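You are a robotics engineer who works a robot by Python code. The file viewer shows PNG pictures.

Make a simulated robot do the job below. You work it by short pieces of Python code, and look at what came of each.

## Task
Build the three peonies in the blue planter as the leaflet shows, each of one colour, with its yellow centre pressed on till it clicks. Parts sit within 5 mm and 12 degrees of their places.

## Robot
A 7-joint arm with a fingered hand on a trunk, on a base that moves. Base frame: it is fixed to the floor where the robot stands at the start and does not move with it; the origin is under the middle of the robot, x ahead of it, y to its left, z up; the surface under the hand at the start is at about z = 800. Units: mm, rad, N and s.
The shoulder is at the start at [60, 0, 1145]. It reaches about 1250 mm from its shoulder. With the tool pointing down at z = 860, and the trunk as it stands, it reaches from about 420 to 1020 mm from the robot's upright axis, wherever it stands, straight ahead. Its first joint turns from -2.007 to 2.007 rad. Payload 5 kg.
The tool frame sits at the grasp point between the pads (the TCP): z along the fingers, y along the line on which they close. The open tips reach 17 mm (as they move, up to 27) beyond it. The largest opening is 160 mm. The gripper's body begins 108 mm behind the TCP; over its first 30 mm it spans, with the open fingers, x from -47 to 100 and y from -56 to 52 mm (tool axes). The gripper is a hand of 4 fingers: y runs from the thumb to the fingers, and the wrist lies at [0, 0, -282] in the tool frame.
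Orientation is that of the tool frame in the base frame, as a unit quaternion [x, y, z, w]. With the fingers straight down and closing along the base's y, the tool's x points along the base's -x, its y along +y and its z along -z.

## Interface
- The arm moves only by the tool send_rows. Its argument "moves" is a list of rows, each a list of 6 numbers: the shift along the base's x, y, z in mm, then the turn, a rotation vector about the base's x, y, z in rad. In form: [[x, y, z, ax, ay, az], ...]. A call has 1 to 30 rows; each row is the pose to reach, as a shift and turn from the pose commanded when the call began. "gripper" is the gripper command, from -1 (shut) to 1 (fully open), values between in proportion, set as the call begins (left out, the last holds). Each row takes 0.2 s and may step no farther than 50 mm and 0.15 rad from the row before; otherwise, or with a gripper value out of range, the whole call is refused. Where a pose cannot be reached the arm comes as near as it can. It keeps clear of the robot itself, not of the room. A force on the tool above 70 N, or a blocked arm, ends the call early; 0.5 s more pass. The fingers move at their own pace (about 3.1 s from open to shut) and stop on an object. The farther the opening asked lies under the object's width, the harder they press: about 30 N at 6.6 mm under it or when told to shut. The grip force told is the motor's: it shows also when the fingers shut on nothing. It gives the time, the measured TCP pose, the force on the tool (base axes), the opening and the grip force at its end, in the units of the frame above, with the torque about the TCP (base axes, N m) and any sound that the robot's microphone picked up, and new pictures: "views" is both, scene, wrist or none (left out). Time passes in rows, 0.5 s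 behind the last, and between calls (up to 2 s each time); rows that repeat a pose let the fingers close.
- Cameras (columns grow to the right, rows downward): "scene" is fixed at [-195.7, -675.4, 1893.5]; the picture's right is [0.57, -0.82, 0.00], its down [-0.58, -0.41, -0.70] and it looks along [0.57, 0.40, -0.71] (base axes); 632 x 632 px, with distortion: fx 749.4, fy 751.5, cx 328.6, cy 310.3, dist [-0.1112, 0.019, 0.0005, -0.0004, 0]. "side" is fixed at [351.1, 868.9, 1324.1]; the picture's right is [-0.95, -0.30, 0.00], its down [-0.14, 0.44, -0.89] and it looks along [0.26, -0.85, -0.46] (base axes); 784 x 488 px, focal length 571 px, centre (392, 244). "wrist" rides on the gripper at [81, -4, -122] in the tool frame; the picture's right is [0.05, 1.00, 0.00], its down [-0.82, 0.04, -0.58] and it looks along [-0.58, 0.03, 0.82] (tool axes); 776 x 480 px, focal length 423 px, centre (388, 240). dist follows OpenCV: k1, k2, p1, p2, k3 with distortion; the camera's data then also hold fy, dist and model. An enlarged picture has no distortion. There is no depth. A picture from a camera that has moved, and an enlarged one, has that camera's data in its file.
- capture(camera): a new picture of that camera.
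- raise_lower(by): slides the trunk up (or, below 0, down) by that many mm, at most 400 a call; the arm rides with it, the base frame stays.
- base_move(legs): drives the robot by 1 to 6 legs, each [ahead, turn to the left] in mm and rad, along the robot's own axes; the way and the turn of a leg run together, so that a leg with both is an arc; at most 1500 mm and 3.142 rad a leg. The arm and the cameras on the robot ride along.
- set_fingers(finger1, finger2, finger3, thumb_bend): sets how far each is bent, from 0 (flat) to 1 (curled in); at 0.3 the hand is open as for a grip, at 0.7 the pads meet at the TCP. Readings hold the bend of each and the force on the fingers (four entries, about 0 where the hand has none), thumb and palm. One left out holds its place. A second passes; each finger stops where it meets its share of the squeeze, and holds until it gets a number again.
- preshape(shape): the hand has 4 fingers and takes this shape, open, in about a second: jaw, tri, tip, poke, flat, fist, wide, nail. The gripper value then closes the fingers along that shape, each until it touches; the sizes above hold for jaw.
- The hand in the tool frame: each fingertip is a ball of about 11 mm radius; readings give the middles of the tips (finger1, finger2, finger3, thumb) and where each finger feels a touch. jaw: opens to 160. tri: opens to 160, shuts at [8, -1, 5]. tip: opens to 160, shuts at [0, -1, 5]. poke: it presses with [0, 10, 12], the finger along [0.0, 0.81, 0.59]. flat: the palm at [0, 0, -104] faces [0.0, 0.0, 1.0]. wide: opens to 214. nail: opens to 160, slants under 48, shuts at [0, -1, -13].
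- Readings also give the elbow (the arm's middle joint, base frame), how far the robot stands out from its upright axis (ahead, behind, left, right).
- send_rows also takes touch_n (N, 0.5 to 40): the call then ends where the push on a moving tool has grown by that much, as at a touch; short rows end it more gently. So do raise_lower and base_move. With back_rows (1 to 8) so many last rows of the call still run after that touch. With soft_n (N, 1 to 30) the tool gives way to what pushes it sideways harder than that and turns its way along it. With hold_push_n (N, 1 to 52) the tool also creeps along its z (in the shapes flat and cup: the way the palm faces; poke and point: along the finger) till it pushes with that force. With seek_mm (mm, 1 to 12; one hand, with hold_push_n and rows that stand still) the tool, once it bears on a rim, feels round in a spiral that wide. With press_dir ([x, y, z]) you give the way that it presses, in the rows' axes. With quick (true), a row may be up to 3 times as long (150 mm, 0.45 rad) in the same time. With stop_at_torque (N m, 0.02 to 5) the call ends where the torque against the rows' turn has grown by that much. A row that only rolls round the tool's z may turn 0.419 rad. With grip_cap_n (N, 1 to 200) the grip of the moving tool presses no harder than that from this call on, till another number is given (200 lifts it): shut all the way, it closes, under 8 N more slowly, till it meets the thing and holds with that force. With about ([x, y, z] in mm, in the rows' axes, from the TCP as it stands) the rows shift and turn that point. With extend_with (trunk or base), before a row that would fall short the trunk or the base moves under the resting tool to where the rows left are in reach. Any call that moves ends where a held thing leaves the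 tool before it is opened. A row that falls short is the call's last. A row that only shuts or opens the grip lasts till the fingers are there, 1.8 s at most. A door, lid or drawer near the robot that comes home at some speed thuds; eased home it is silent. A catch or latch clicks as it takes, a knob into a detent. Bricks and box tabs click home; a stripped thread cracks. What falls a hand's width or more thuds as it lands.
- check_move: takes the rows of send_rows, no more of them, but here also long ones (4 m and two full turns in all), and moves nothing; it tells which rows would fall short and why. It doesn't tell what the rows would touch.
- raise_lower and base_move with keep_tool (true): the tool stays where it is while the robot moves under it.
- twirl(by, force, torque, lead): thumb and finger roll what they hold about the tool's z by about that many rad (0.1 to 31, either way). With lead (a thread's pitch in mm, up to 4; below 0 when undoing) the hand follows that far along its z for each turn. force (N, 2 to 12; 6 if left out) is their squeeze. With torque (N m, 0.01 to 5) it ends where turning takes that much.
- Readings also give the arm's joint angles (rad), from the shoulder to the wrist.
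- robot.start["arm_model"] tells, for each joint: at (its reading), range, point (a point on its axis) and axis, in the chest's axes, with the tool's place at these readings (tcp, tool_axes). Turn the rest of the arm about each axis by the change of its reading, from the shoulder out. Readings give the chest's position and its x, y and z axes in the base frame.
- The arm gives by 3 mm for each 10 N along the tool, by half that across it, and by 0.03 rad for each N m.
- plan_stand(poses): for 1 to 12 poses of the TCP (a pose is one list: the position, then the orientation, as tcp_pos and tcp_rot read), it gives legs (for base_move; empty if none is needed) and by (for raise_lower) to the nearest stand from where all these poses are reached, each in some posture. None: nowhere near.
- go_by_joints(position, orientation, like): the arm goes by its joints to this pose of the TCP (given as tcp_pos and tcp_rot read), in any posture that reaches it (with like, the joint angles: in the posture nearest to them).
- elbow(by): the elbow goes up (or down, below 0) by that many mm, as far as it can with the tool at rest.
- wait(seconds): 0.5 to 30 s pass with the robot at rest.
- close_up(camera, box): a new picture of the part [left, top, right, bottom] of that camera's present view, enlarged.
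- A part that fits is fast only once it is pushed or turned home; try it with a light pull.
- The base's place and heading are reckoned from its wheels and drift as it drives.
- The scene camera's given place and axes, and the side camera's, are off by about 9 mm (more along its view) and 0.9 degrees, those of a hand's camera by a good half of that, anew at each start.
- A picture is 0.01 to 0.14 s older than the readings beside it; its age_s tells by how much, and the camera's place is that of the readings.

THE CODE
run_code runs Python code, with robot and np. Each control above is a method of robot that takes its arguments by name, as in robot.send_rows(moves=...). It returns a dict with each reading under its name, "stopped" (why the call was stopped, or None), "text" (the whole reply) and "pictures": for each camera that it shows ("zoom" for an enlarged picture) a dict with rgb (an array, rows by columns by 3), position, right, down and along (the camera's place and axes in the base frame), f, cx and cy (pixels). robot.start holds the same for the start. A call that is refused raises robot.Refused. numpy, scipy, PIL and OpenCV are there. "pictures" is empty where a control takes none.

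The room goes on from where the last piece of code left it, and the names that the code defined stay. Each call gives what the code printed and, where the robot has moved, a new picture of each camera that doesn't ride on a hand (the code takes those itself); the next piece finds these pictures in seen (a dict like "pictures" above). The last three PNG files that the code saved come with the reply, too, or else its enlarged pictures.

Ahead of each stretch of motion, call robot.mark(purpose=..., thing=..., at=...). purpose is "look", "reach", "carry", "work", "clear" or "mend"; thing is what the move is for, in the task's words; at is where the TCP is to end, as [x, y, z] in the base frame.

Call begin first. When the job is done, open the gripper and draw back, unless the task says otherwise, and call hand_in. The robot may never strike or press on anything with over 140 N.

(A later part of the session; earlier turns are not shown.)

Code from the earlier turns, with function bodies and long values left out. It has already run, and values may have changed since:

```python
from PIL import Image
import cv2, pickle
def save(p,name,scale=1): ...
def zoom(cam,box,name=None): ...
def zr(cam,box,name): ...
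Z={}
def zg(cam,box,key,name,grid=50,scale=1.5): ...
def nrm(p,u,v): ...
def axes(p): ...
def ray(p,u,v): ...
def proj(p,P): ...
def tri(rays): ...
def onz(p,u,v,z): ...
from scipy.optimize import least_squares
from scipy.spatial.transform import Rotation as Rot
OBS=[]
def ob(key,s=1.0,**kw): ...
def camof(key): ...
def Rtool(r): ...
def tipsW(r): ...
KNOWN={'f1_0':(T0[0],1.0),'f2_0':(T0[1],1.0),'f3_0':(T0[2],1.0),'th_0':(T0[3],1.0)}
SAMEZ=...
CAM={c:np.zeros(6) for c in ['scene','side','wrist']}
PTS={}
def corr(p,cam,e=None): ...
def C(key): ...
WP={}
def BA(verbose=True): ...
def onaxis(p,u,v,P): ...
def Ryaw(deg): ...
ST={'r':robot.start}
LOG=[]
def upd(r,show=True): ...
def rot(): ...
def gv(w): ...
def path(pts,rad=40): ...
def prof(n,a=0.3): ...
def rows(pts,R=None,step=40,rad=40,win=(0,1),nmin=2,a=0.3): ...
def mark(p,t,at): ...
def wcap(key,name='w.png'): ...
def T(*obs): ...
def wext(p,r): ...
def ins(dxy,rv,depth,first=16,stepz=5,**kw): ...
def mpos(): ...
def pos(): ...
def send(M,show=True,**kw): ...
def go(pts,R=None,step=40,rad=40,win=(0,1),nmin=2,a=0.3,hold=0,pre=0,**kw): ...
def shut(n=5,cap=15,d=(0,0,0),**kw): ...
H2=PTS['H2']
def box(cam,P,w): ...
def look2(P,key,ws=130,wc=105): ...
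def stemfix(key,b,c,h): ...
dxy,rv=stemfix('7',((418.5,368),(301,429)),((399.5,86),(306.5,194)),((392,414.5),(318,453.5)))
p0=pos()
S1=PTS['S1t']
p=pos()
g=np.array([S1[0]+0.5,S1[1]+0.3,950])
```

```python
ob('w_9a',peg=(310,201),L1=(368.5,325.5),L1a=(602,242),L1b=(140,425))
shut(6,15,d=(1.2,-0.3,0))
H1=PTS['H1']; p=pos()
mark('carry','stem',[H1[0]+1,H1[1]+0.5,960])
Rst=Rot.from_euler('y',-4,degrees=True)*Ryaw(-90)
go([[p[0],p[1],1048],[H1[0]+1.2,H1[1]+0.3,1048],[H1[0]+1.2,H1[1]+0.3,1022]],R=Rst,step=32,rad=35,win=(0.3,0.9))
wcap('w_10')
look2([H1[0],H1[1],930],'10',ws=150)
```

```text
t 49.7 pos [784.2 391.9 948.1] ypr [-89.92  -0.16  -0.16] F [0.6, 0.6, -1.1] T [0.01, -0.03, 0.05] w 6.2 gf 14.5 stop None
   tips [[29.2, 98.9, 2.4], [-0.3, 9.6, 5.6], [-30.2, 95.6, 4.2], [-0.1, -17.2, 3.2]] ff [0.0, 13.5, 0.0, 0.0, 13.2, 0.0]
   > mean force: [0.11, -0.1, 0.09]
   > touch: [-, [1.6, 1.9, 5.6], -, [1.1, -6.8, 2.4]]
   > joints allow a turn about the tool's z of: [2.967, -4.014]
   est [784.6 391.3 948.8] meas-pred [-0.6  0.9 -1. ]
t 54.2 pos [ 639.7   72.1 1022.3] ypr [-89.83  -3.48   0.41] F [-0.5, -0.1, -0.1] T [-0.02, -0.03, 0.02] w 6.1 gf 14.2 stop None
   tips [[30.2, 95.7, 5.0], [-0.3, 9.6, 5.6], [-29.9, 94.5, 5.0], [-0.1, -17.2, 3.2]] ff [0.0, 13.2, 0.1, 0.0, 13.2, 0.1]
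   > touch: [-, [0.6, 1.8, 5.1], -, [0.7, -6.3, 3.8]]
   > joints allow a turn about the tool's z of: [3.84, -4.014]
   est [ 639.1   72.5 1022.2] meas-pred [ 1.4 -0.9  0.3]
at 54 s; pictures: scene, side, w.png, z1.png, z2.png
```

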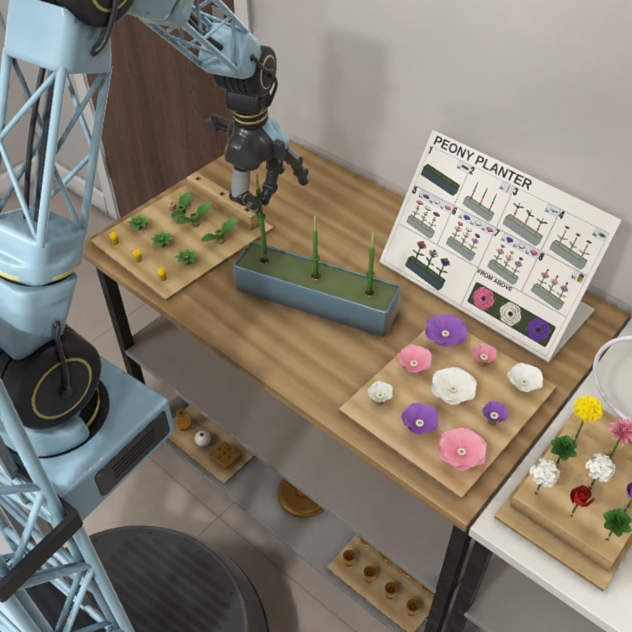

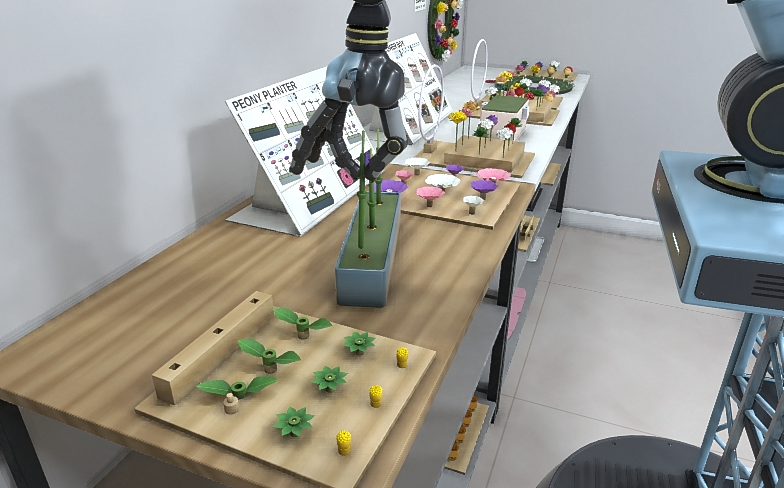

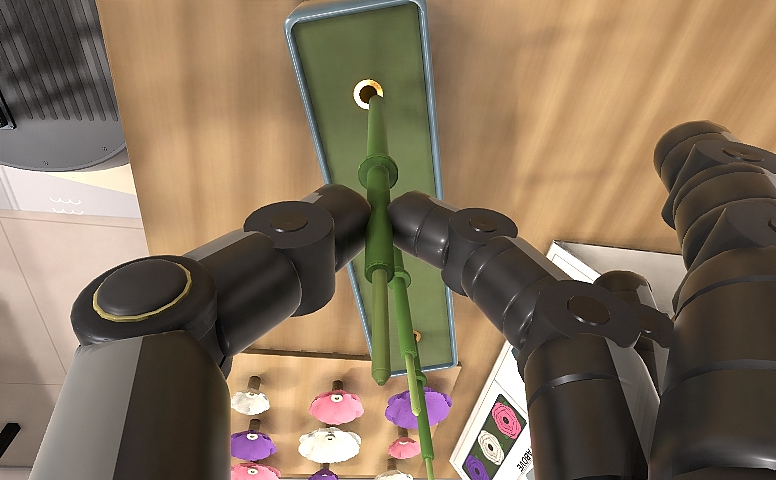

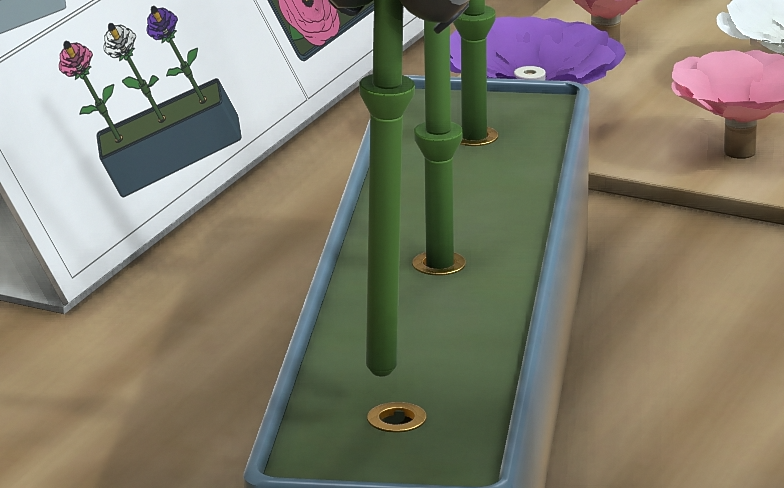

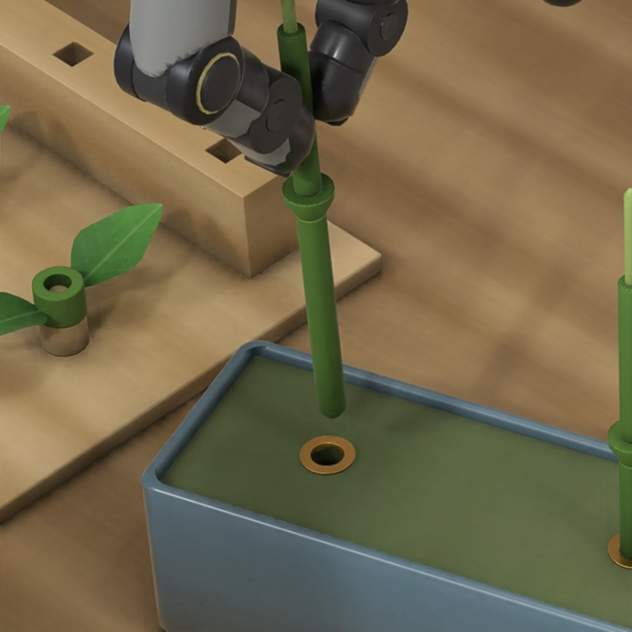

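```python
dxy,rv=stemfix('10',((381.5,365),(331.5,407)),((387.5,83),(308,189)),((397,416),(327.5,455)))
assert np.abs(dxy).max()<4 and np.abs(rv).max()<0.08
p0=pos()
ins(dxy,rv,76,first=10,touch_n=7)
print(pos()-p0)
wcap('w_11')
look2([H1[0],H1[1],930],'11',ws=150)
```

```text
(array([641.7,  73.3, 887.1]), array([0.11, 0.11])) (array([637.8,  72.9, 984.2]), array([0.3, 0.3])) (array([637.1,  72.6, 869. ]), array([0.07, 0.07]))
tilt [-2.3012723  -0.23602793] dxy [ 0.82545829 -0.14354274] gap 18.100000000000023
t 56.0 pos [ 640.3   71.4 1007.5] ypr [-89.84  -1.38  -0.24] F [0.3, 0.2, 2.8] T [0.0, 0.01, 0.04] w 6.3 gf 15.1 stop stopped in row 7: the force on the tool changed by as much as was asked; the commanded pose now lies on the row's line, as far along as the tool got
   tips [[30.3, 94.6, 5.4], [-0.8, 10.2, 6.3], [-29.9, 94.5, 5.0], [0.9, -14.6, 3.1]] ff [0.0, 13.8, 0.0, 0.0, 13.8, 0.0]
   > touch: [-, [1.0, 2.8, 5.0], -, [0.2, -5.7, 3.9]]
   > joints allow a turn about the tool's z of: [3.84, -4.014]
   > stopped in row 7: the force on the tool changed by as much as was asked; the commanded pose now lies on the row's line, as far along as the tool got
   est [ 640.1   72.  1007.5] meas-pred [ 0.4 -0.9 61.3]
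[  0.94938905  -0.46816523 -14.68      ]
at 56 s; pictures: scene, side, w.png, z1.png, z2.png
```

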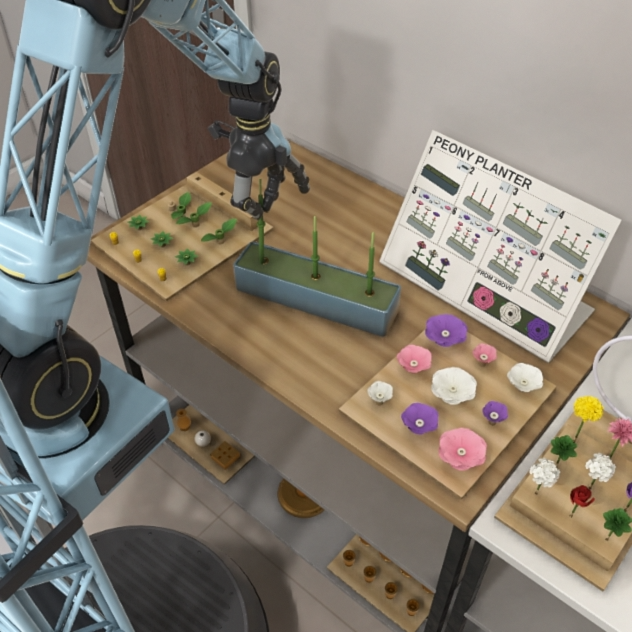

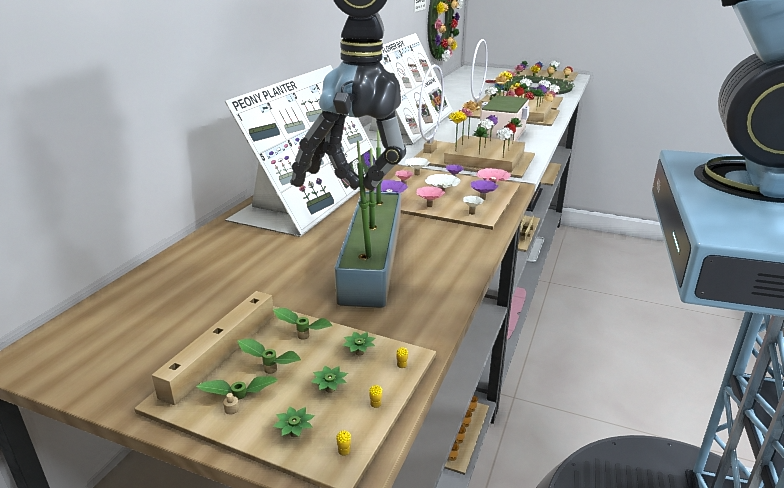

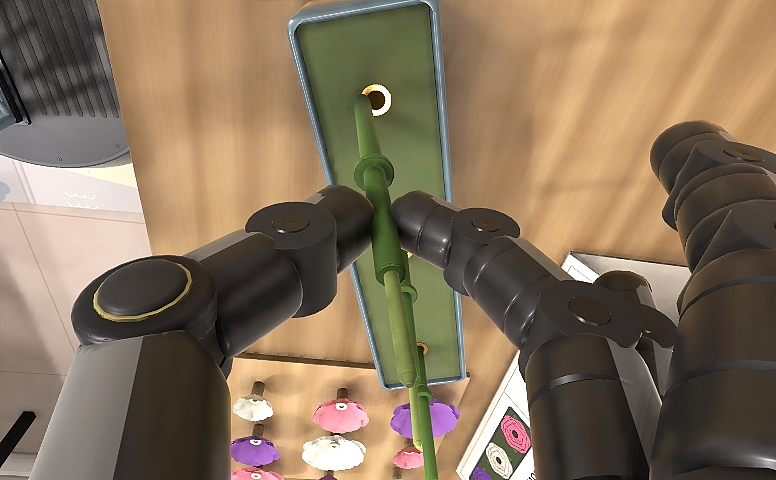

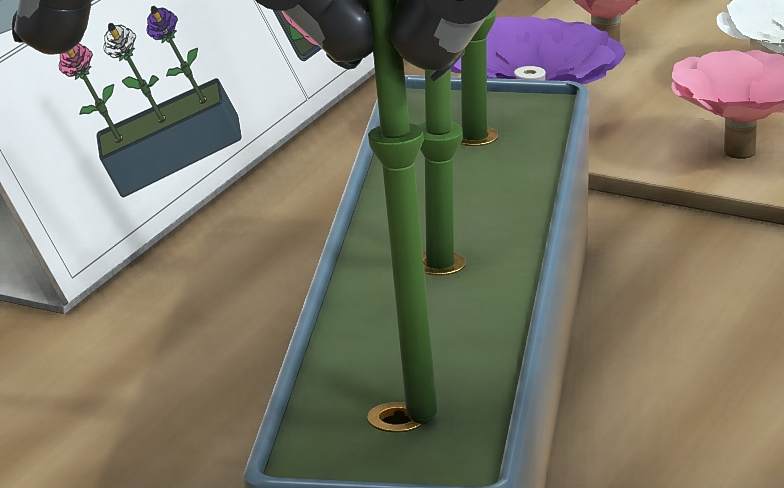

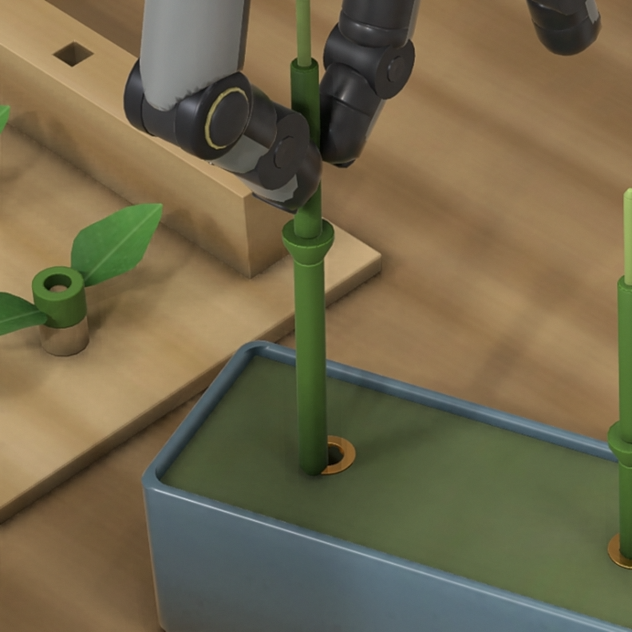

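```python
dxy,rv=stemfix('11',((421,413),(313.5,464)),((396,133),(308.5,235)),((397,416),(327.5,455)))
mark('mend','stem',pos()+[dxy[0],dxy[1],5])
send([[0,0,4,0,0,0],[dxy[0]/2,dxy[1]/2,6,*(rv/2)],[dxy[0],dxy[1],6,*rv]])
wcap('w_12')
look2([H1[0],H1[1],930],'12',ws=150)
```

```text
(array([629. ,  72.1, 871.1]), array([0.08, 0.08])) (array([635.5,  71.9, 967.4]), array([0.55, 0.55])) (array([637.1,  72.6, 869. ]), array([0.07, 0.07]))
tilt [ 3.86731637 -0.11899435] dxy [-1.1066459   0.78328141] gap 2.1000000000000227
t 56.8 pos [ 638.    72.4 1011.5] ypr [-90.01  -5.11  -0.24] F [-0.2, 0.2, 0.7] T [-0.01, -0.05, 0.01] w 6.3 gf 14.6 stop None
   tips [[30.3, 94.6, 5.4], [-0.8, 10.2, 6.3], [-29.9, 94.5, 5.0], [0.3, -16.8, 2.4]] ff [0.0, 13.3, 0.1, 0.1, 13.3, 0.0]
   > touch: [-, [1.0, 3.5, 4.9], -, [0.9, -5.7, 4.2]]
   > joints allow a turn about the tool's z of: [3.84, -4.014]
   est [ 638.6   72.7 1012.8] meas-pred [-1.  -0.4 -2. ]
at 57 s; pictures: scene, side, w.png, z1.png, z2.png
```

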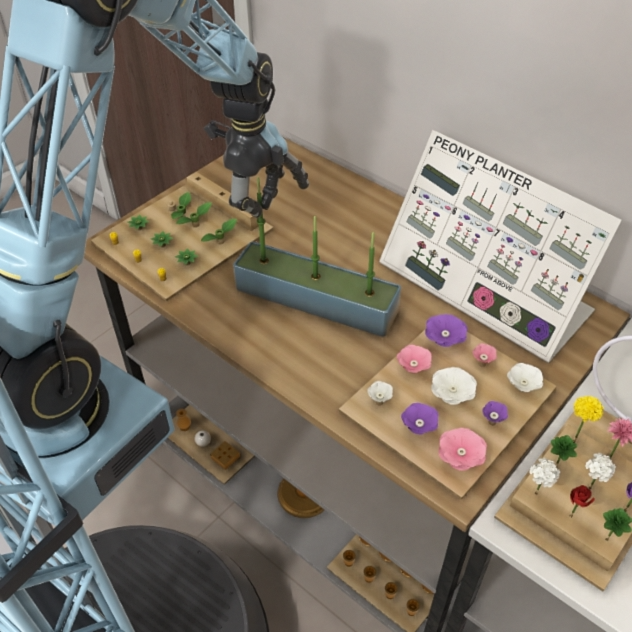

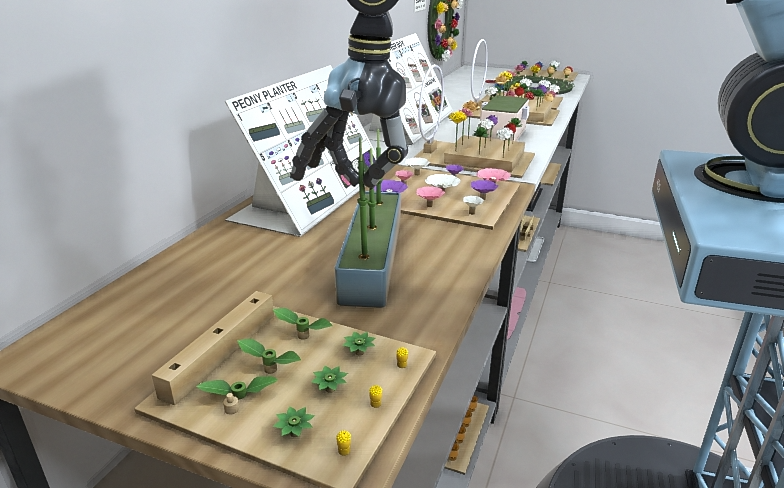

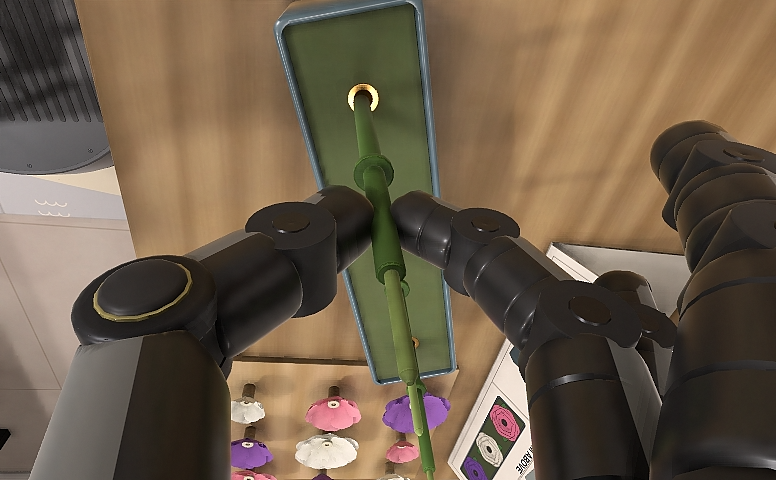

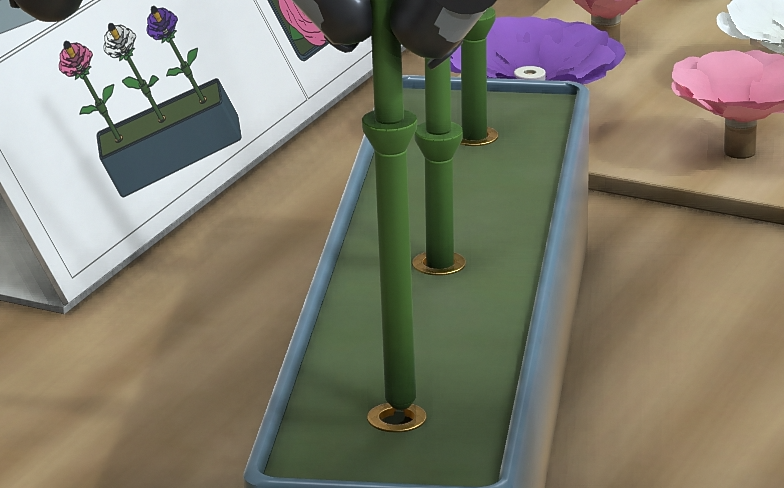

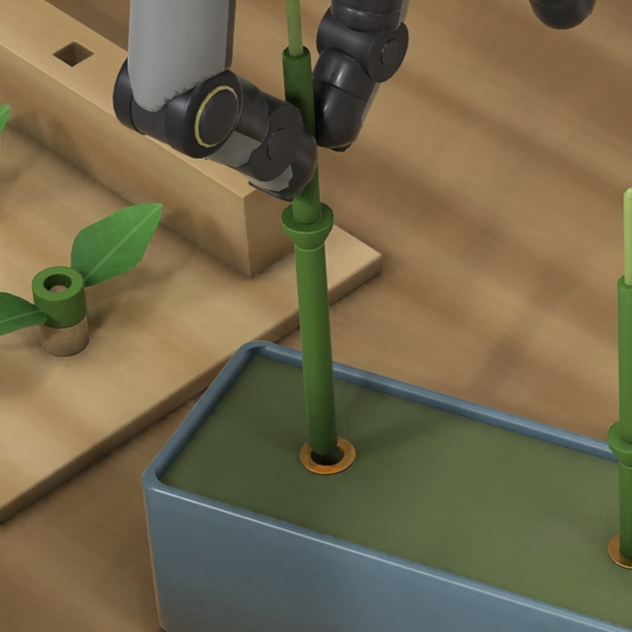

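```python
dxy,rv=stemfix('12',((400.5,399),(323,446)),((390,120),(307,218)),((397,416),(327.5,455)))
p0=pos(); mark('carry','stem',p0+[0.7,0,-52])
ins([0.8,0.0],[0,0,0],64,first=4,touch_n=7)
print(pos()-p0)
look2([H1[0],H1[1],930],'13',ws=150)
```

```text
(array([635.4,  72.5, 875. ]), array([0.59, 0.59])) (array([637. ,  73.5, 972.4]), array([0.28, 0.28])) (array([637.1,  72.6, 869. ]), array([0.07, 0.07]))
tilt [0.94120377 0.58825236] dxy [-0.56365503 -1.31478439] gap 6.0
t 60.3 pos [639.5  73.  959.1] ypr [-90.01  -5.11  -0.24] F [0.1, -0.6, 2.8] T [0.03, -0.03, -0.04] w 6.4 gf 14.7 stop stopped in row 15: the force on the tool changed by as much as was asked; the commanded pose now lies on the row's line, as far along as the tool got
   tips [[30.3, 94.6, 5.4], [-0.8, 10.2, 6.3], [-29.9, 94.5, 5.0], [0.3, -16.8, 2.4]] ff [0.0, 13.9, 0.0, 0.0, 14.0, 0.0]
   > touch: [-, [0.9, 3.1, 4.7], -, [0.2, -6.3, 4.2]]
   > joints allow a turn about the tool's z of: [3.84, -4.189]
   > stopped in row 15: the force on the tool changed by as much as was asked; the commanded pose now lies on the row's line, as far along as the tool got
   est [639.5  72.8 959.1] meas-pred [ 0.1  0.3 10.3]
[  0.82587269   0.12215047 -53.7       ]
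at 60 s; pictures: scene, side, z1.png, z2.png
```

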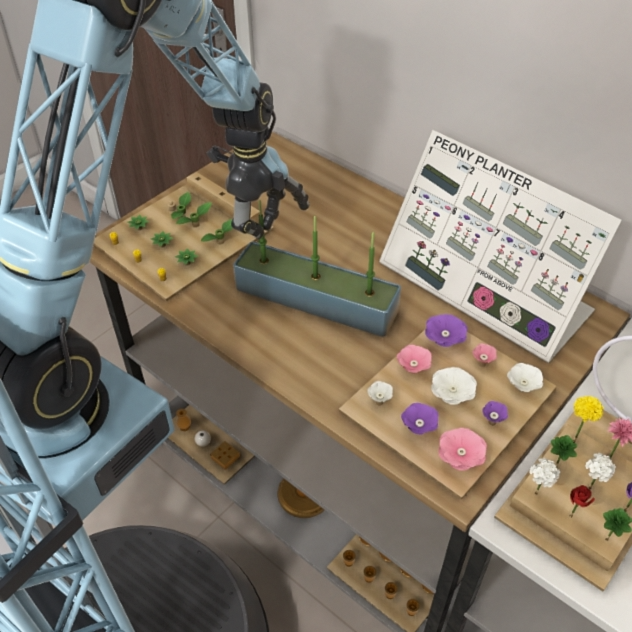

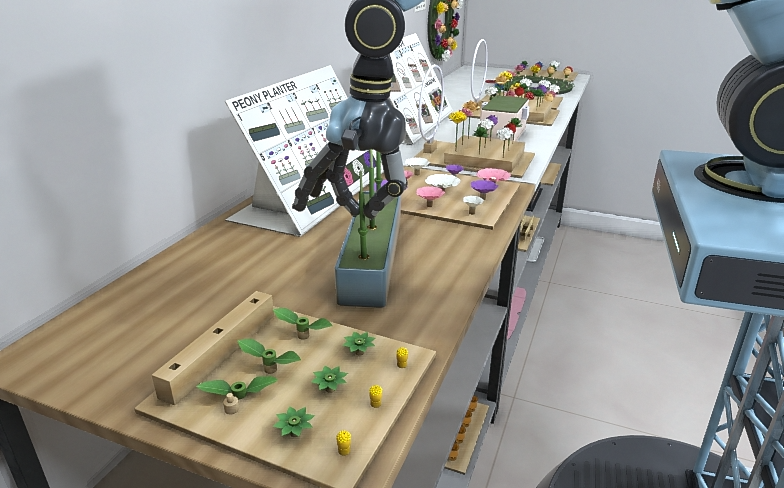

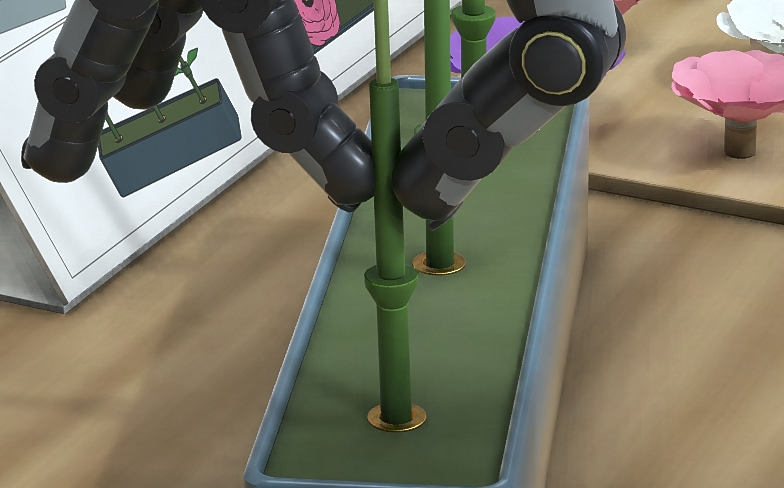

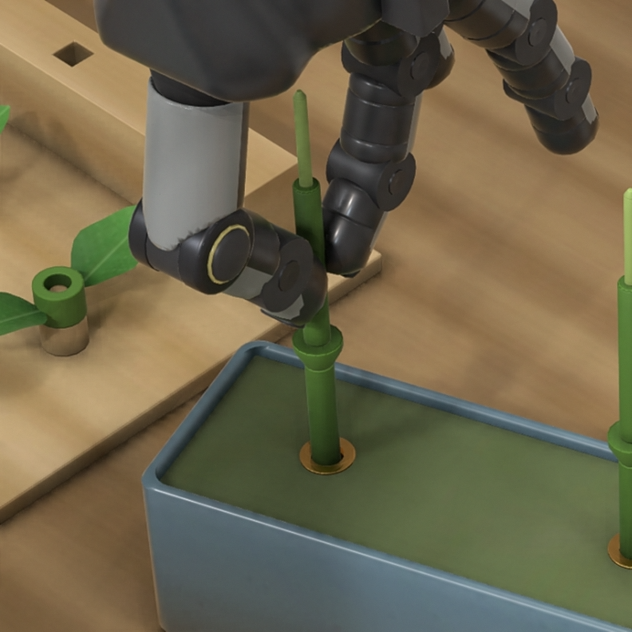

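```python
print(T(('si_13',390.5,276),('sc_13',318,340)))
zg('scene',[462,275,562,352],'sc_top',name='z1.png',scale=1)
zg('side',[325,142,395,195],'si_top',name='z2.png',scale=1)
```

```text
(array([637.9,  73.7, 919.5]), array([0.11, 0.11]))
at 60 s; pictures: z1.png, z2.png
```

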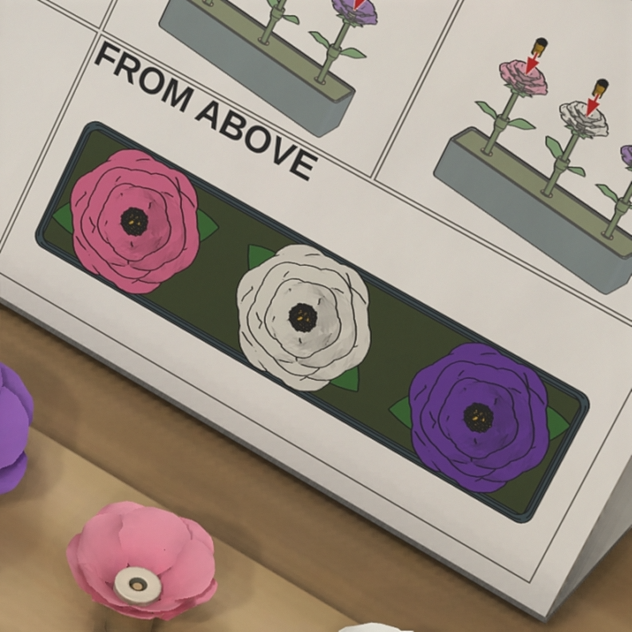

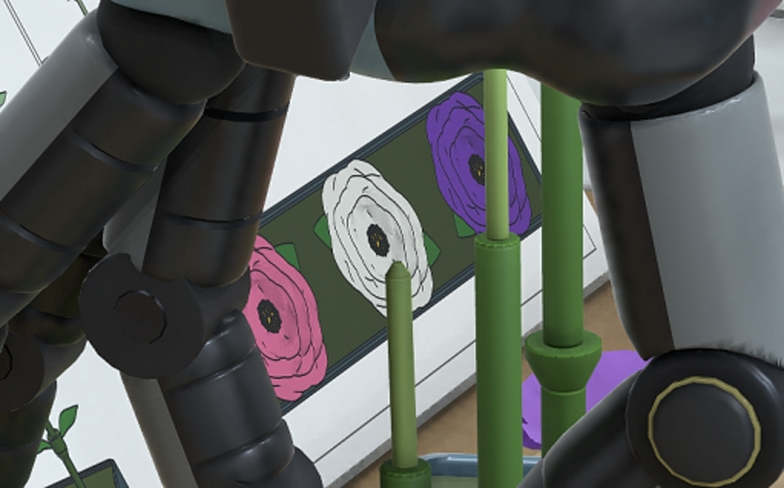

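```python
a=T(('sc_top',134,221),('si_h4',220,217))[0]; b=T(('sc_top',302.5,317),('si_h4',291,175))[0]; c=T(('sc_top',478,417),('si_h4',357,122))[0]
tl=T(('sc_leaf',207/1.5,48/1.5),('si_h1',0,0))[0] if False else None
Z['si_0']=robot.start['pictures']['side']
tl=T(('sc_leaf',207/1.5,48/1.5),('si_0',225,101)); tr=T(('sc_leaf',927/1.5,382/1.5),('si_0',331,65))
print(a,b,c,tl,tr)
Pp=np.array([a,b,c,tl[0],tr[0]]); cen=Pp.mean(0); n=np.linalg.svd(Pp-cen)[2][2]; print(n,(Pp-cen)@n)
e1=(c-a)/np.linalg.norm(c-a); e2=np.cross(n,e1); e2*=np.sign(e2[2])
def rect(p,o,e1,e2,W,H,s):
    jj,ii=np.meshgrid(np.arange(W),np.arange(H)); P=o+((jj-W/2)/s)[...,None]*e1+((H/2-ii)/s)[...,None]*e2
    uv=proj(p,P.reshape(-1,3)).reshape(H,W,2).astype(np.float32)
    return cv2.remap(p['rgb'],uv[...,0],uv[...,1],cv2.INTER_CUBIC)
im=rect(C('sc_top'),b,e1,e2,1400,460,7); Image.fromarray(im).save('z1.png')
def inpl(u,v):
    o,d=ray(C('sc_top'),u,v); Q=o+d*np.dot(b-o,n)/np.dot(d,n)-b; return np.array([Q@e1,Q@e2])
for A,B in [((53,218),(219,225)),((248,244),(359,391)),((388,411),(570,424))]:
    d=inpl(*B)-inpl(*A); print(np.degrees(np.arctan2(d[1],d[0])),np.linalg.norm(d))
print(np.degrees(np.arctan2(*(PTS['H3']-PTS['H1'])[1::-1])))
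```

```text
[ 824.5 -332.8  845.5] [ 818.  -395.   843.2] [ 810.2 -458.1  845.3] (array([ 980.3, -101.9, 1064.8]), array([0.05, 0.05])) (array([ 930.4, -518.4, 1065.8]), array([0.22, 0.22]))
[-0.8611281   0.1038073   0.49767704] [ 0.93450452 -1.06963396  0.1420465  -0.11957333  0.11265628]
26.566531260873123 56.949880672465774
-24.171199816227517 57.79375447147556
26.22005064705501 57.37640059445141
-78.06879089104571
at 60 s; pictures: z1.png
```

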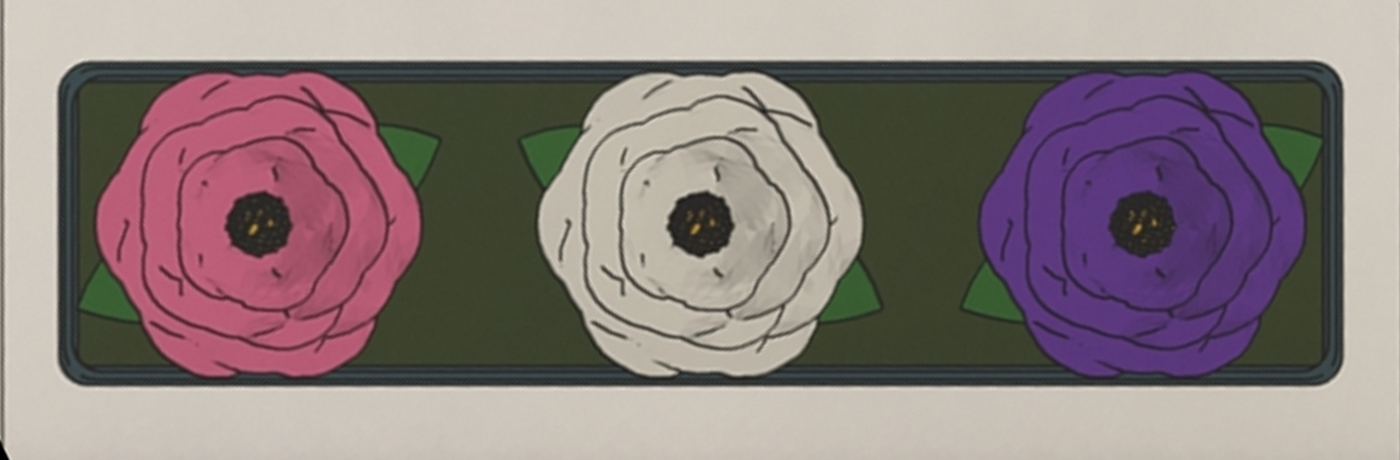

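```python
BA(False)
def RT(yaw,tilt=0):
    # tilt raises the finger side
    return Ryaw(yaw)*Rot.from_euler('x',-tilt,degrees=True)
print(RT(0,3).apply([0,100,0]))
def tcp_for(P,R,off=(0,-1.5,4.7)): return np.array(P,float)-R.apply(off)
p=pos()
mark('clear','stem',[p[0],p[1],1058])
go([[p[0]-1,p[1],1058]],R=-62,pre=1,w=38,step=30,win=(0.1,1))
L1=PTS['L1']; print(L1,PTS['peg'])
RL=RT(58,3)
g=tcp_for([L1[0],L1[1],822],RL)
mark('reach','leaves',g)
go([[g[0]-25,g[1]-110,1058],[g[0],g[1],960],[g[0],g[1],856]],R=RL,step=40,rad=60,win=(0,0.85),a=0.2)
wcap('w_14')
zg('wrist',[260,110,520,270],'w_14a','z1.png',scale=1)
print(proj(C('w_14a'),np.array([PTS['L1'],PTS['peg']])))
```

```text
cost 29.22926205971655
scene [ -7.4   4.1 -12.8] [-0.9   0.19 -0.4 ] sd [2.6 2.6 2.2] [0.1  0.1  0.06]
side [ 2.  -6.4 -0.4] [-0.04  0.55 -0.03] sd [1.4 1.2 1.3] [0.07 0.07 0.08]
wrist [-0.6  1.3  3.1] [ 0.21  0.27 -0.05] sd [0.6 0.6 0.7] [0.08 0.09 0.08]
  res sc_h th_0 [-7.1 -6.3]
  res sc_h1 th_1 [-2.6 -3. ]
  res sc_h1 f3_1 [0.2 2.1]
  res si_h f1_0 [0.3 3.4]
  res si_h f2_0 [2.2 0.7]
  res si_h1 th_1 [ 4.  -1.1]
  res w_1a f2_1 [-4.  -0.9]
  res w_1a th_1 [ 4.  -2.6]
[ 0.         99.86295348  5.23359562]
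t 63.2 pos [ 638.6   72.9 1057.9] ypr [-62.01  -0.28   0.24] F [0.1, -0.4, 0.6] T [0.0, 0.01, 0.02] w 38.5 gf 0.1 stop None
   tips [[29.3, 116.9, -8.2], [-0.6, 30.7, 5.7], [-30.1, 124.2, -13.9], [0.4, -32.4, 4.0]] ff [0.0, 0.0, 0.0, 0.1, 0.1, 0.1]
   > joints allow a turn about the tool's z of: [3.491, -3.665]
   est [ 638.5   72.8 1058. ] meas-pred [ 0.1  0.1 -0.1]
[705.10127627 374.32844743 823.30123181] [700.37017983 401.07352234 832.64991372]
t 68.1 pos [703.3 374.  854.6] ypr [57.92  2.53  1.49] F [-0.1, -0.3, 0.0] T [-0.04, 0.0, 0.01] w 38.5 gf 0.1 stop None
   tips [[29.7, 125.5, -14.7], [-0.6, 30.7, 5.7], [-30.1, 123.8, -14.5], [0.4, -32.4, 4.0]] ff [0.0, 0.0, 0.0, 0.0, 0.0, 0.1]
   > joints allow a turn about the tool's z of: [5.76, -1.571]
   est [703.6 374.4 855.2] meas-pred [-0.7 -1.  -1.4]
[[369.34172619 210.35212289]
 [496.53069375 375.74479885]]
at 68 s; pictures: scene, side, w.png, z1.png
```

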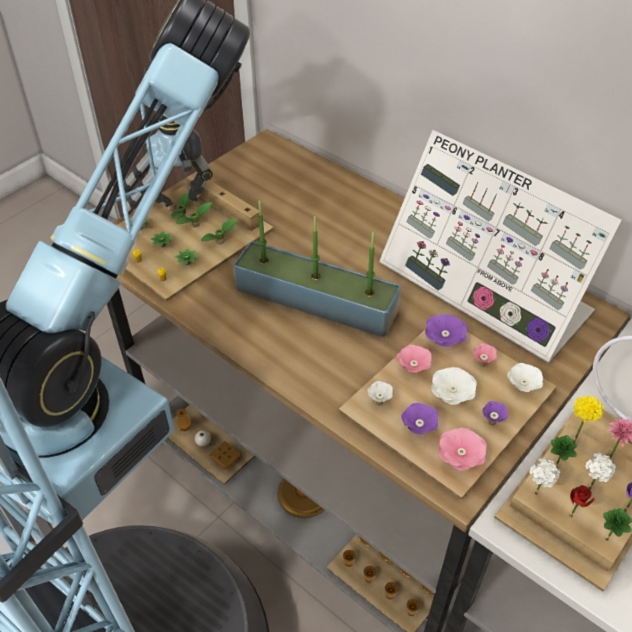

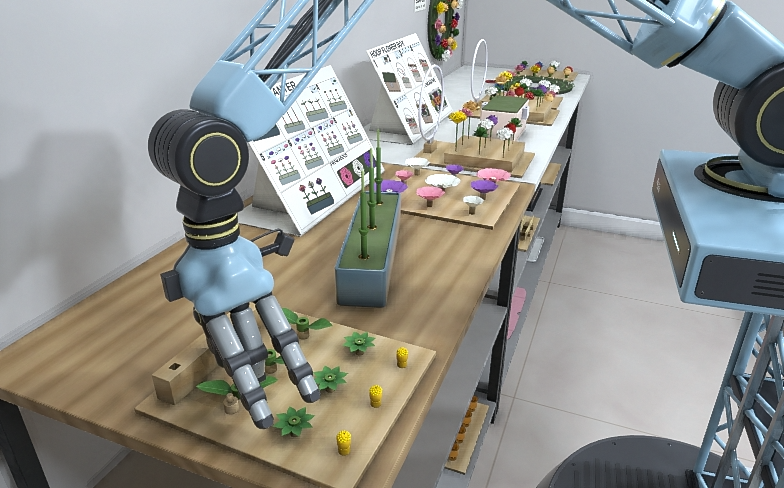

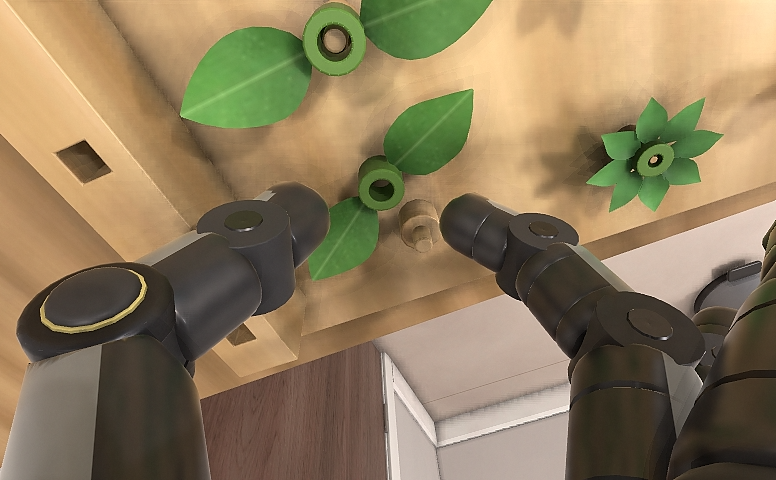

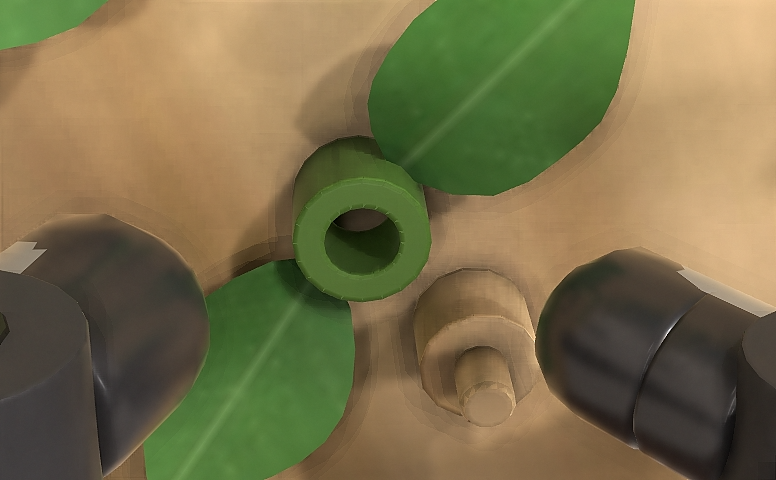

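```python
zg('wrist',[560,80,760,215],'w_14b','z1.png',scale=1)
zg('wrist',[160,0,400,140],'w_14c','z2.png',scale=1)
zg('side',[200,340,350,440],'si_14','z3.png',scale=1)
print(proj(C('w_14b'),PTS['K1']),proj(C('w_14c'),np.array([PTS['L2'],PTS['L2a']])))
print(proj(C('si_14'),tipsW(ST['r'])), proj(C('si_14'),PTS['K1']))
print(wext(Z['w_14'],ST['r']), ST['r']['robot x, y, heading'],ST['r']['chest position'],ST['r']['trunk travel left (down, up)'])
```

```text
[391.04225746 246.17998717] [[572.79730164  86.1581721 ]
 [ 69.4064793  326.63011609]]
[[563.55347782 270.91730154]
 [263.13797702 206.93119277]
 [333.6614527  390.73393903]
 [152.63024883  89.97140382]] [485.61471464 389.83549501]
(array([  79.8,   -5.8, -122.5]), array([[ 0.0527,  0.9986, -0.001 ],
       [-0.8127,  0.0423, -0.5811],
       [-0.5803,  0.0315,  0.8138]])) [-1.8, 3.4, 0.002] [16.6, 0.1, 1149.1] [-501.0, 489.0]
at 68 s; pictures: z1.png, z2.png, z3.png
```

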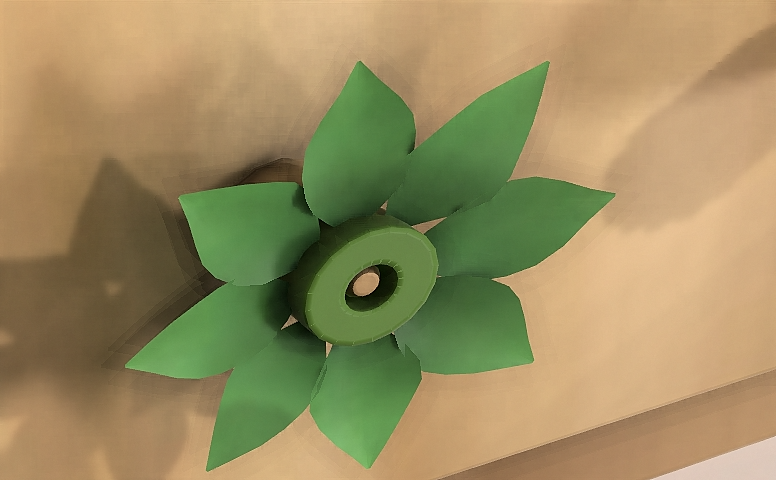

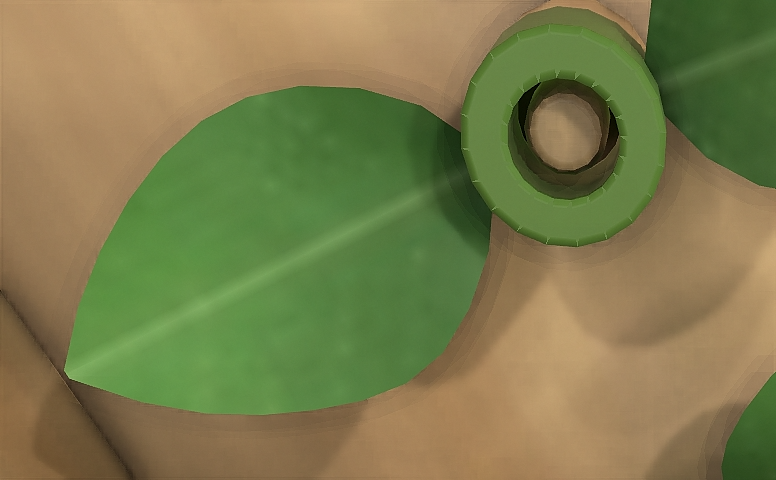

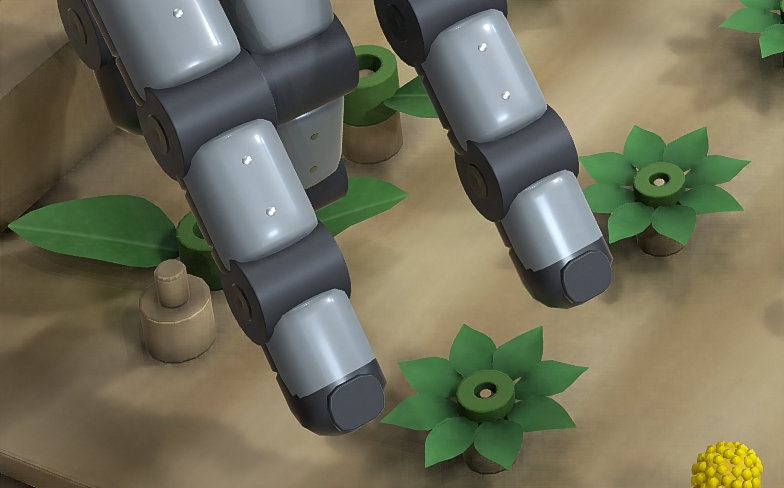

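```python
for k in ['w_1','w_2','w_3','w_4','w_5','w_6','w_7','w_8','w_9','w_10','w_11','w_12','w_14']:
    p=Z[k]; best=min(LOG,key=lambda r:np.linalg.norm(wext(p,r)[0]-[81,-4,-122]))
    e=wext(p,best); print(k,best['clock'],e[0],e[1][0],e[1][2],(Rtool(best)@(e[0]-[81,-4,-122])).round(1))
ob('w_14a',L1=(362,239),peg=(488,405)); ob('w_14b',K1=(372,286)); ob('w_14c',L2=(564,135),L2a=(66,373))
ob('w_2',s=0.6,K3=(52.5,52.5),L3=(233,90)); ob('w_6',s=0.7,K2=(48.5,52.5),L2=(229.5,90),K3=(85,192),S2t=(383,385),L2a=(324,111),L2b=(124,76),H1=(202,408.5))
ob('w_9',s=0.7,K1=(48.5,51.5),K2=(85,192),S1t=(393,385),S2b=(363.5,250.5),S3b=(347,339.5))
import inspect
WSIG=np.array([.3,.3,.3,.001,.001,.001])
src=open(__file__).read() if False else None
def BA(verbose=True,wsig=(.8,.002)):
    names=sorted({o[1] for o in OBS})
    for n in names:
        if n not in PTS:
            rs=[ray(C(o[0]),o[2],o[3]) for o in OBS if o[1]==n]
            cs={tuple(np.round(r[0])) for r in rs}
            if n in KNOWN: PTS[n]=np.array(KNOWN[n][0])
            elif len(cs)>1: PTS[n]=tri(rs)[0]
            else: o,d=rs[0]; PTS[n]=o+d*(830-o[2])/d[2]
    cams=['scene','side','wrist']
    wkey=lambda k: tuple(float(x) for x in np.round(Z[k]['position'],1))
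    wposes=sorted({wkey(o[0]) for o in OBS if camof(o[0])=='wrist'})
    nw=len(wposes)
    x0=np.concatenate([CAM[c] for c in cams]+[np.zeros(6*nw)]+[PTS[n] for n in names])
    keys=sorted({o[0] for o in OBS})
    byk={k:[o for o in OBS if o[0]==k] for k in keys}
    idx={n:i for i,n in enumerate(names)}
    AX={k:axes(Z[k]) for k in keys}
    II={k:[idx[o[1]] for o in byk[k]] for k in keys}; UV={k:np.array([o[2:4] for o in byk[k]]) for k in keys}; SS={k:np.array([o[4] for o in byk[k]])[:,None] for k in keys}
    WI={k:wposes.index(wkey(k)) for k in keys if camof(k)=='wrist'}
    def res(x,split=False):
        E={c:x[6*i:6*i+6] for i,c in enumerate(cams)}
        W=x[18:18+6*nw].reshape(-1,6)
        P=x[18+6*nw:].reshape(-1,3); r=[];lab=[]
        for k in keys:
            c=camof(k); e=E[c]; p=Z[k]
            if c=='wrist': e=e+W[WI[k]]
            d=((P[II[k]]-p['position'])@AX[k].T-e[:3])@cv2.Rodrigues(e[3:].copy())[0]
            uv=np.stack([p['cx']+p['f']*d[:,0]/d[:,2],p['cy']+p.get('fy',p['f'])*d[:,1]/d[:,2]],1)
            dd=(uv-UV[k]); r.append((dd/SS[k]).ravel())
            if split: lab+=[(k,o[1],q) for o,q in zip(byk[k],dd)]
        for c in cams:
            s=0.55 if c=='wrist' else 1
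            r.append(E[c]/(s*np.array([5,5,8,.009,.009,.009])))
        r.append((W/np.array([wsig[0]]*3+[wsig[1]]*3)).ravel())
        for n,(p,s) in KNOWN.items():
            if n in idx: r.append((P[idx[n]]-p)/s)
        for g,s in SAMEZ:
            z=np.array([P[idx[n],2] for n in g if n in idx])
            if len(z): r.append((z-z.mean())/s)
        r.append((P[:,2]-830)/1000)
        if split: return lab
        return np.concatenate(r)
    s=least_squares(res,x0,x_scale='jac',loss='soft_l1',f_scale=2.0,max_nfev=30)
    x=s.x
    cov=np.linalg.pinv(s.jac.T@s.jac); sd=np.sqrt(np.diag(cov))
    for i,c in enumerate(cams): CAM[c]=x[6*i:6*i+6]
    WP.clear()
    for i,wp in enumerate(wposes): WP[wp]=x[18+6*i:24+6*i]
    for n in names: PTS[n]=x[18+6*nw+3*idx[n]:][:3].copy()
    print('cost',s.cost)
    for i,c in enumerate(cams): print(c,np.round(CAM[c][:3],1),np.round(np.degrees(CAM[c][3:]),2),'sd',np.round(sd[6*i:6*i+3],1),np.round(np.degrees(sd[6*i+3:6*i+6]),2))
    for wp,e in WP.items():
        k=[k for k in WI if wposes[WI[k]]==wp][0]
        print('  wp',k,(AX[k].T@e[:3]).round(1),np.degrees(AX[k].T@e[3:]).round(2))
    if verbose:
        for n in names: print(n,np.round(PTS[n],1),np.round(sd[18+6*nw+3*idx[n]:][:3],1))
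    for k,n,d in res(x,True):
        if np.abs(d).max()>2: print('  res',k,n,np.round(d,1))
BA()
```

```text
w_1 6.1 [  83.    -4.2 -121.5] [ 0.0512  0.9987 -0.0013] [-0.5776  0.0307  0.8157] [-0.2  2.  -0.5]
w_2 7.8 [  82.9   -3.7 -122.1] [0.0521 0.9986 0.0002] [-0.579   0.03    0.8147] [0.3 1.9 0.1]
w_3 9.3 [  81.5   -3.  -121.9] [ 0.0507  0.9987 -0.0014] [-0.5779  0.0304  0.8156] [ 1.   0.5 -0.1]
w_4 13.9 [  82.    -3.5 -122.5] [0.0532 0.9986 0.0001] [-0.577   0.0306  0.8162] [0.5 1.  0.5]
w_5 17.6 [  83.2   -3.6 -122.7] [0.0514 0.9987 0.0002] [-0.5774  0.0296  0.8159] [0.4 2.2 0.7]
w_6 26.9 [  81.4   -3.9 -121.9] [ 0.0543  0.9985 -0.0001] [-0.5758  0.0314  0.817 ] [ 0.1  0.4 -0.1]
w_7 35.1 [  81.2   -5.4 -121.9] [ 0.0533  0.9986 -0.0024] [-0.5756  0.0327  0.8171] [-1.4  0.2 -0.1]
w_8 38.8 [  81.7   -3.3 -121.2] [ 0.0521  0.9986 -0.0002] [-0.5758  0.0302  0.817 ] [ 0.8  0.7 -0.7]
w_9 49.7 [  80.4   -4.  -122.2] [0.0509 0.9987 0.0011] [-0.5762  0.0285  0.8168] [ 0.  -0.6  0.2]
w_10 54.2 [  81.1   -5.9 -122.4] [ 0.0513  0.9987 -0.0003] [-0.5782  0.0299  0.8153] [-1.9  0.1  0.3]
w_11 56.0 [  81.3   -5.  -119.8] [ 0.0489  0.9988 -0.0011] [-0.5769  0.0292  0.8163] [-0.9  0.3 -2.2]
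w_12 56.8 [  82.1   -3.8 -123. ] [ 0.0513  0.9987 -0.002 ] [-0.5771  0.0312  0.8161] [0.1 1.1 1. ]
w_14 68.1 [  79.8   -5.8 -122.5] [ 0.0527  0.9986 -0.001 ] [-0.5803  0.0315  0.8138] [2.2 0.1 0.4]
cost 41.865470849397724
scene [ -7.3   3.2 -11.6] [-0.92  0.13 -0.27] sd [2.6 2.3 2.6] [0.09 0.1  0.08]
side [-0.1 -5.7 -1.5] [-0.03  0.65  0.02] sd [1.5 1.2 1.4] [0.07 0.09 0.08]
wrist [-0.1  0.7  2.3] [0.27 0.27 0.1 ] sd [0.5 0.6 0.6] [0.09 0.1  0.09]
  wp w_a [ 0.5  0.5 -0.5] [ 0.02 -0.04  0.06]
  wp w_14a [-1.1 -0.9 -0.9] [-0.03  0.06  0.04]
  wp w_4a [-0.8  0.2  0.1] [-0.01  0.08 -0.07]
  wp w_1a [ 0.1 -0.2  0.7] [0.01 0.01 0.03]
  wp w_2 [ 0.1 -0.7 -0.4] [-0.06 -0.04  0.03]
  wp w_6 [0.1 0.4 0.6] [ 0.01  0.01 -0.05]
  wp w_9 [-0.5 -0.2  0.1] [ 0.07 -0.04 -0.04]
B1 [773.8 417.6 848.8] [0.6 0.6 0.7]
H1 [637.5  74.  869. ] [0.5 0.5 0.7]
H2 [660.9 -38.4 869. ] [0.5 0.6 0.7]
H3 [ 684.3 -150.8  869. ] [0.6 0.6 0.7]
K1 [607.  415.  830.2] [0.6 0.6 0.7]
K2 [595.7 331.  830.2] [0.5 0.6 0.7]
K3 [584.7 246.7 830.2] [0.5 0.5 0.7]
L1 [705.6 375.6 823.5] [0.5 0.5 0.7]
L1a [753.1 396.5 828.8] [0.5 0.6 0.8]
L1b [658.3 354.8 829.4] [0.5 0.6 0.7]
L2 [690.  318.4 837.5] [0.5 0.5 0.7]
L2a [741.2 312.  843.3] [0.5 0.5 0.7]
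L2b [638.8 325.1 843.2] [0.5 0.6 0.7]
L3 [679.  234.4 837.5] [0.5 0.5 0.7]
L3a [730.1 227.4 843.3] [0.5 0.5 0.7]
L3b [627.6 241.  843.3] [0.5 0.5 0.7]
PL [ 490.8 -463.9  830.7] [1.1 1.1 0.9]
PM [ 610.7 -298.9  830.5] [0.9 0.8 1. ]
PS [ 699.2 -398.6  831. ] [1.  0.9 1. ]
S1b [784.6 392.1 848.9] [0.6 0.6 0.7]
S1t [ 785.   391.4 1011.3] [0.5 0.6 0.6]
S2b [773.9 307.5 849.1] [0.5 0.6 0.7]
S2t [ 774.   307.5 1011.3] [0.5 0.5 0.6]
S3b [762.5 223.1 848.9] [0.5 0.5 0.7]
S3t [ 762.8  223.3 1011.3] [0.4 0.4 0.6]
VL [ 709.9 -310.5  830.7] [0.9 0.8 0.9]
VM [ 501.5 -375.3  830.5] [1. 1. 1.]
VS [ 589.9 -475.2  831. ] [1.  1.1 1. ]
WL [ 600.3 -387.1  830.7] [0.9 0.9 0.9]
WM [ 689.6 -486.8  830.5] [1.2 1.1 1. ]
WS [ 511.5 -287.1  831. ] [1.  0.9 1. ]
f1_0 [ 547.8 -184.4 1064.1] [0.9 0.9 0.9]
f2_0 [ 577.4 -183.8 1064.6] [1.  1.  0.9]
f2_1 [ 792.1  220.9 1038.9] [0.5 0.5 0.5]
f3_0 [ 608.3 -183.1 1064.2] [0.9 1.  0.9]
f3_1 [ 884.   190.4 1059.1] [0.6 0.6 0.7]
peg [701.  402.5 833.1] [0.5 0.6 0.7]
th_0 [ 577.9 -366.5 1066.6] [1. 1. 1.]
th_1 [ 725.   220.9 1040.5] [0.5 0.5 0.6]
  res sc_h th_0 [-4.8 -6. ]
  res sc_h1 th_1 [-2.1 -1.8]
  res sc_h1 f3_1 [0.6 2.6]
  res si_h f1_0 [0.2 2.7]
  res si_h f2_0 [2.  0.2]
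  res si_h1 th_1 [ 6.  -1.7]
  res w_1a f2_1 [-5.5 -0.7]
  res w_1a th_1 [ 4.3 -1.7]
at 68 s; pictures: none, as the robot has not moved
```

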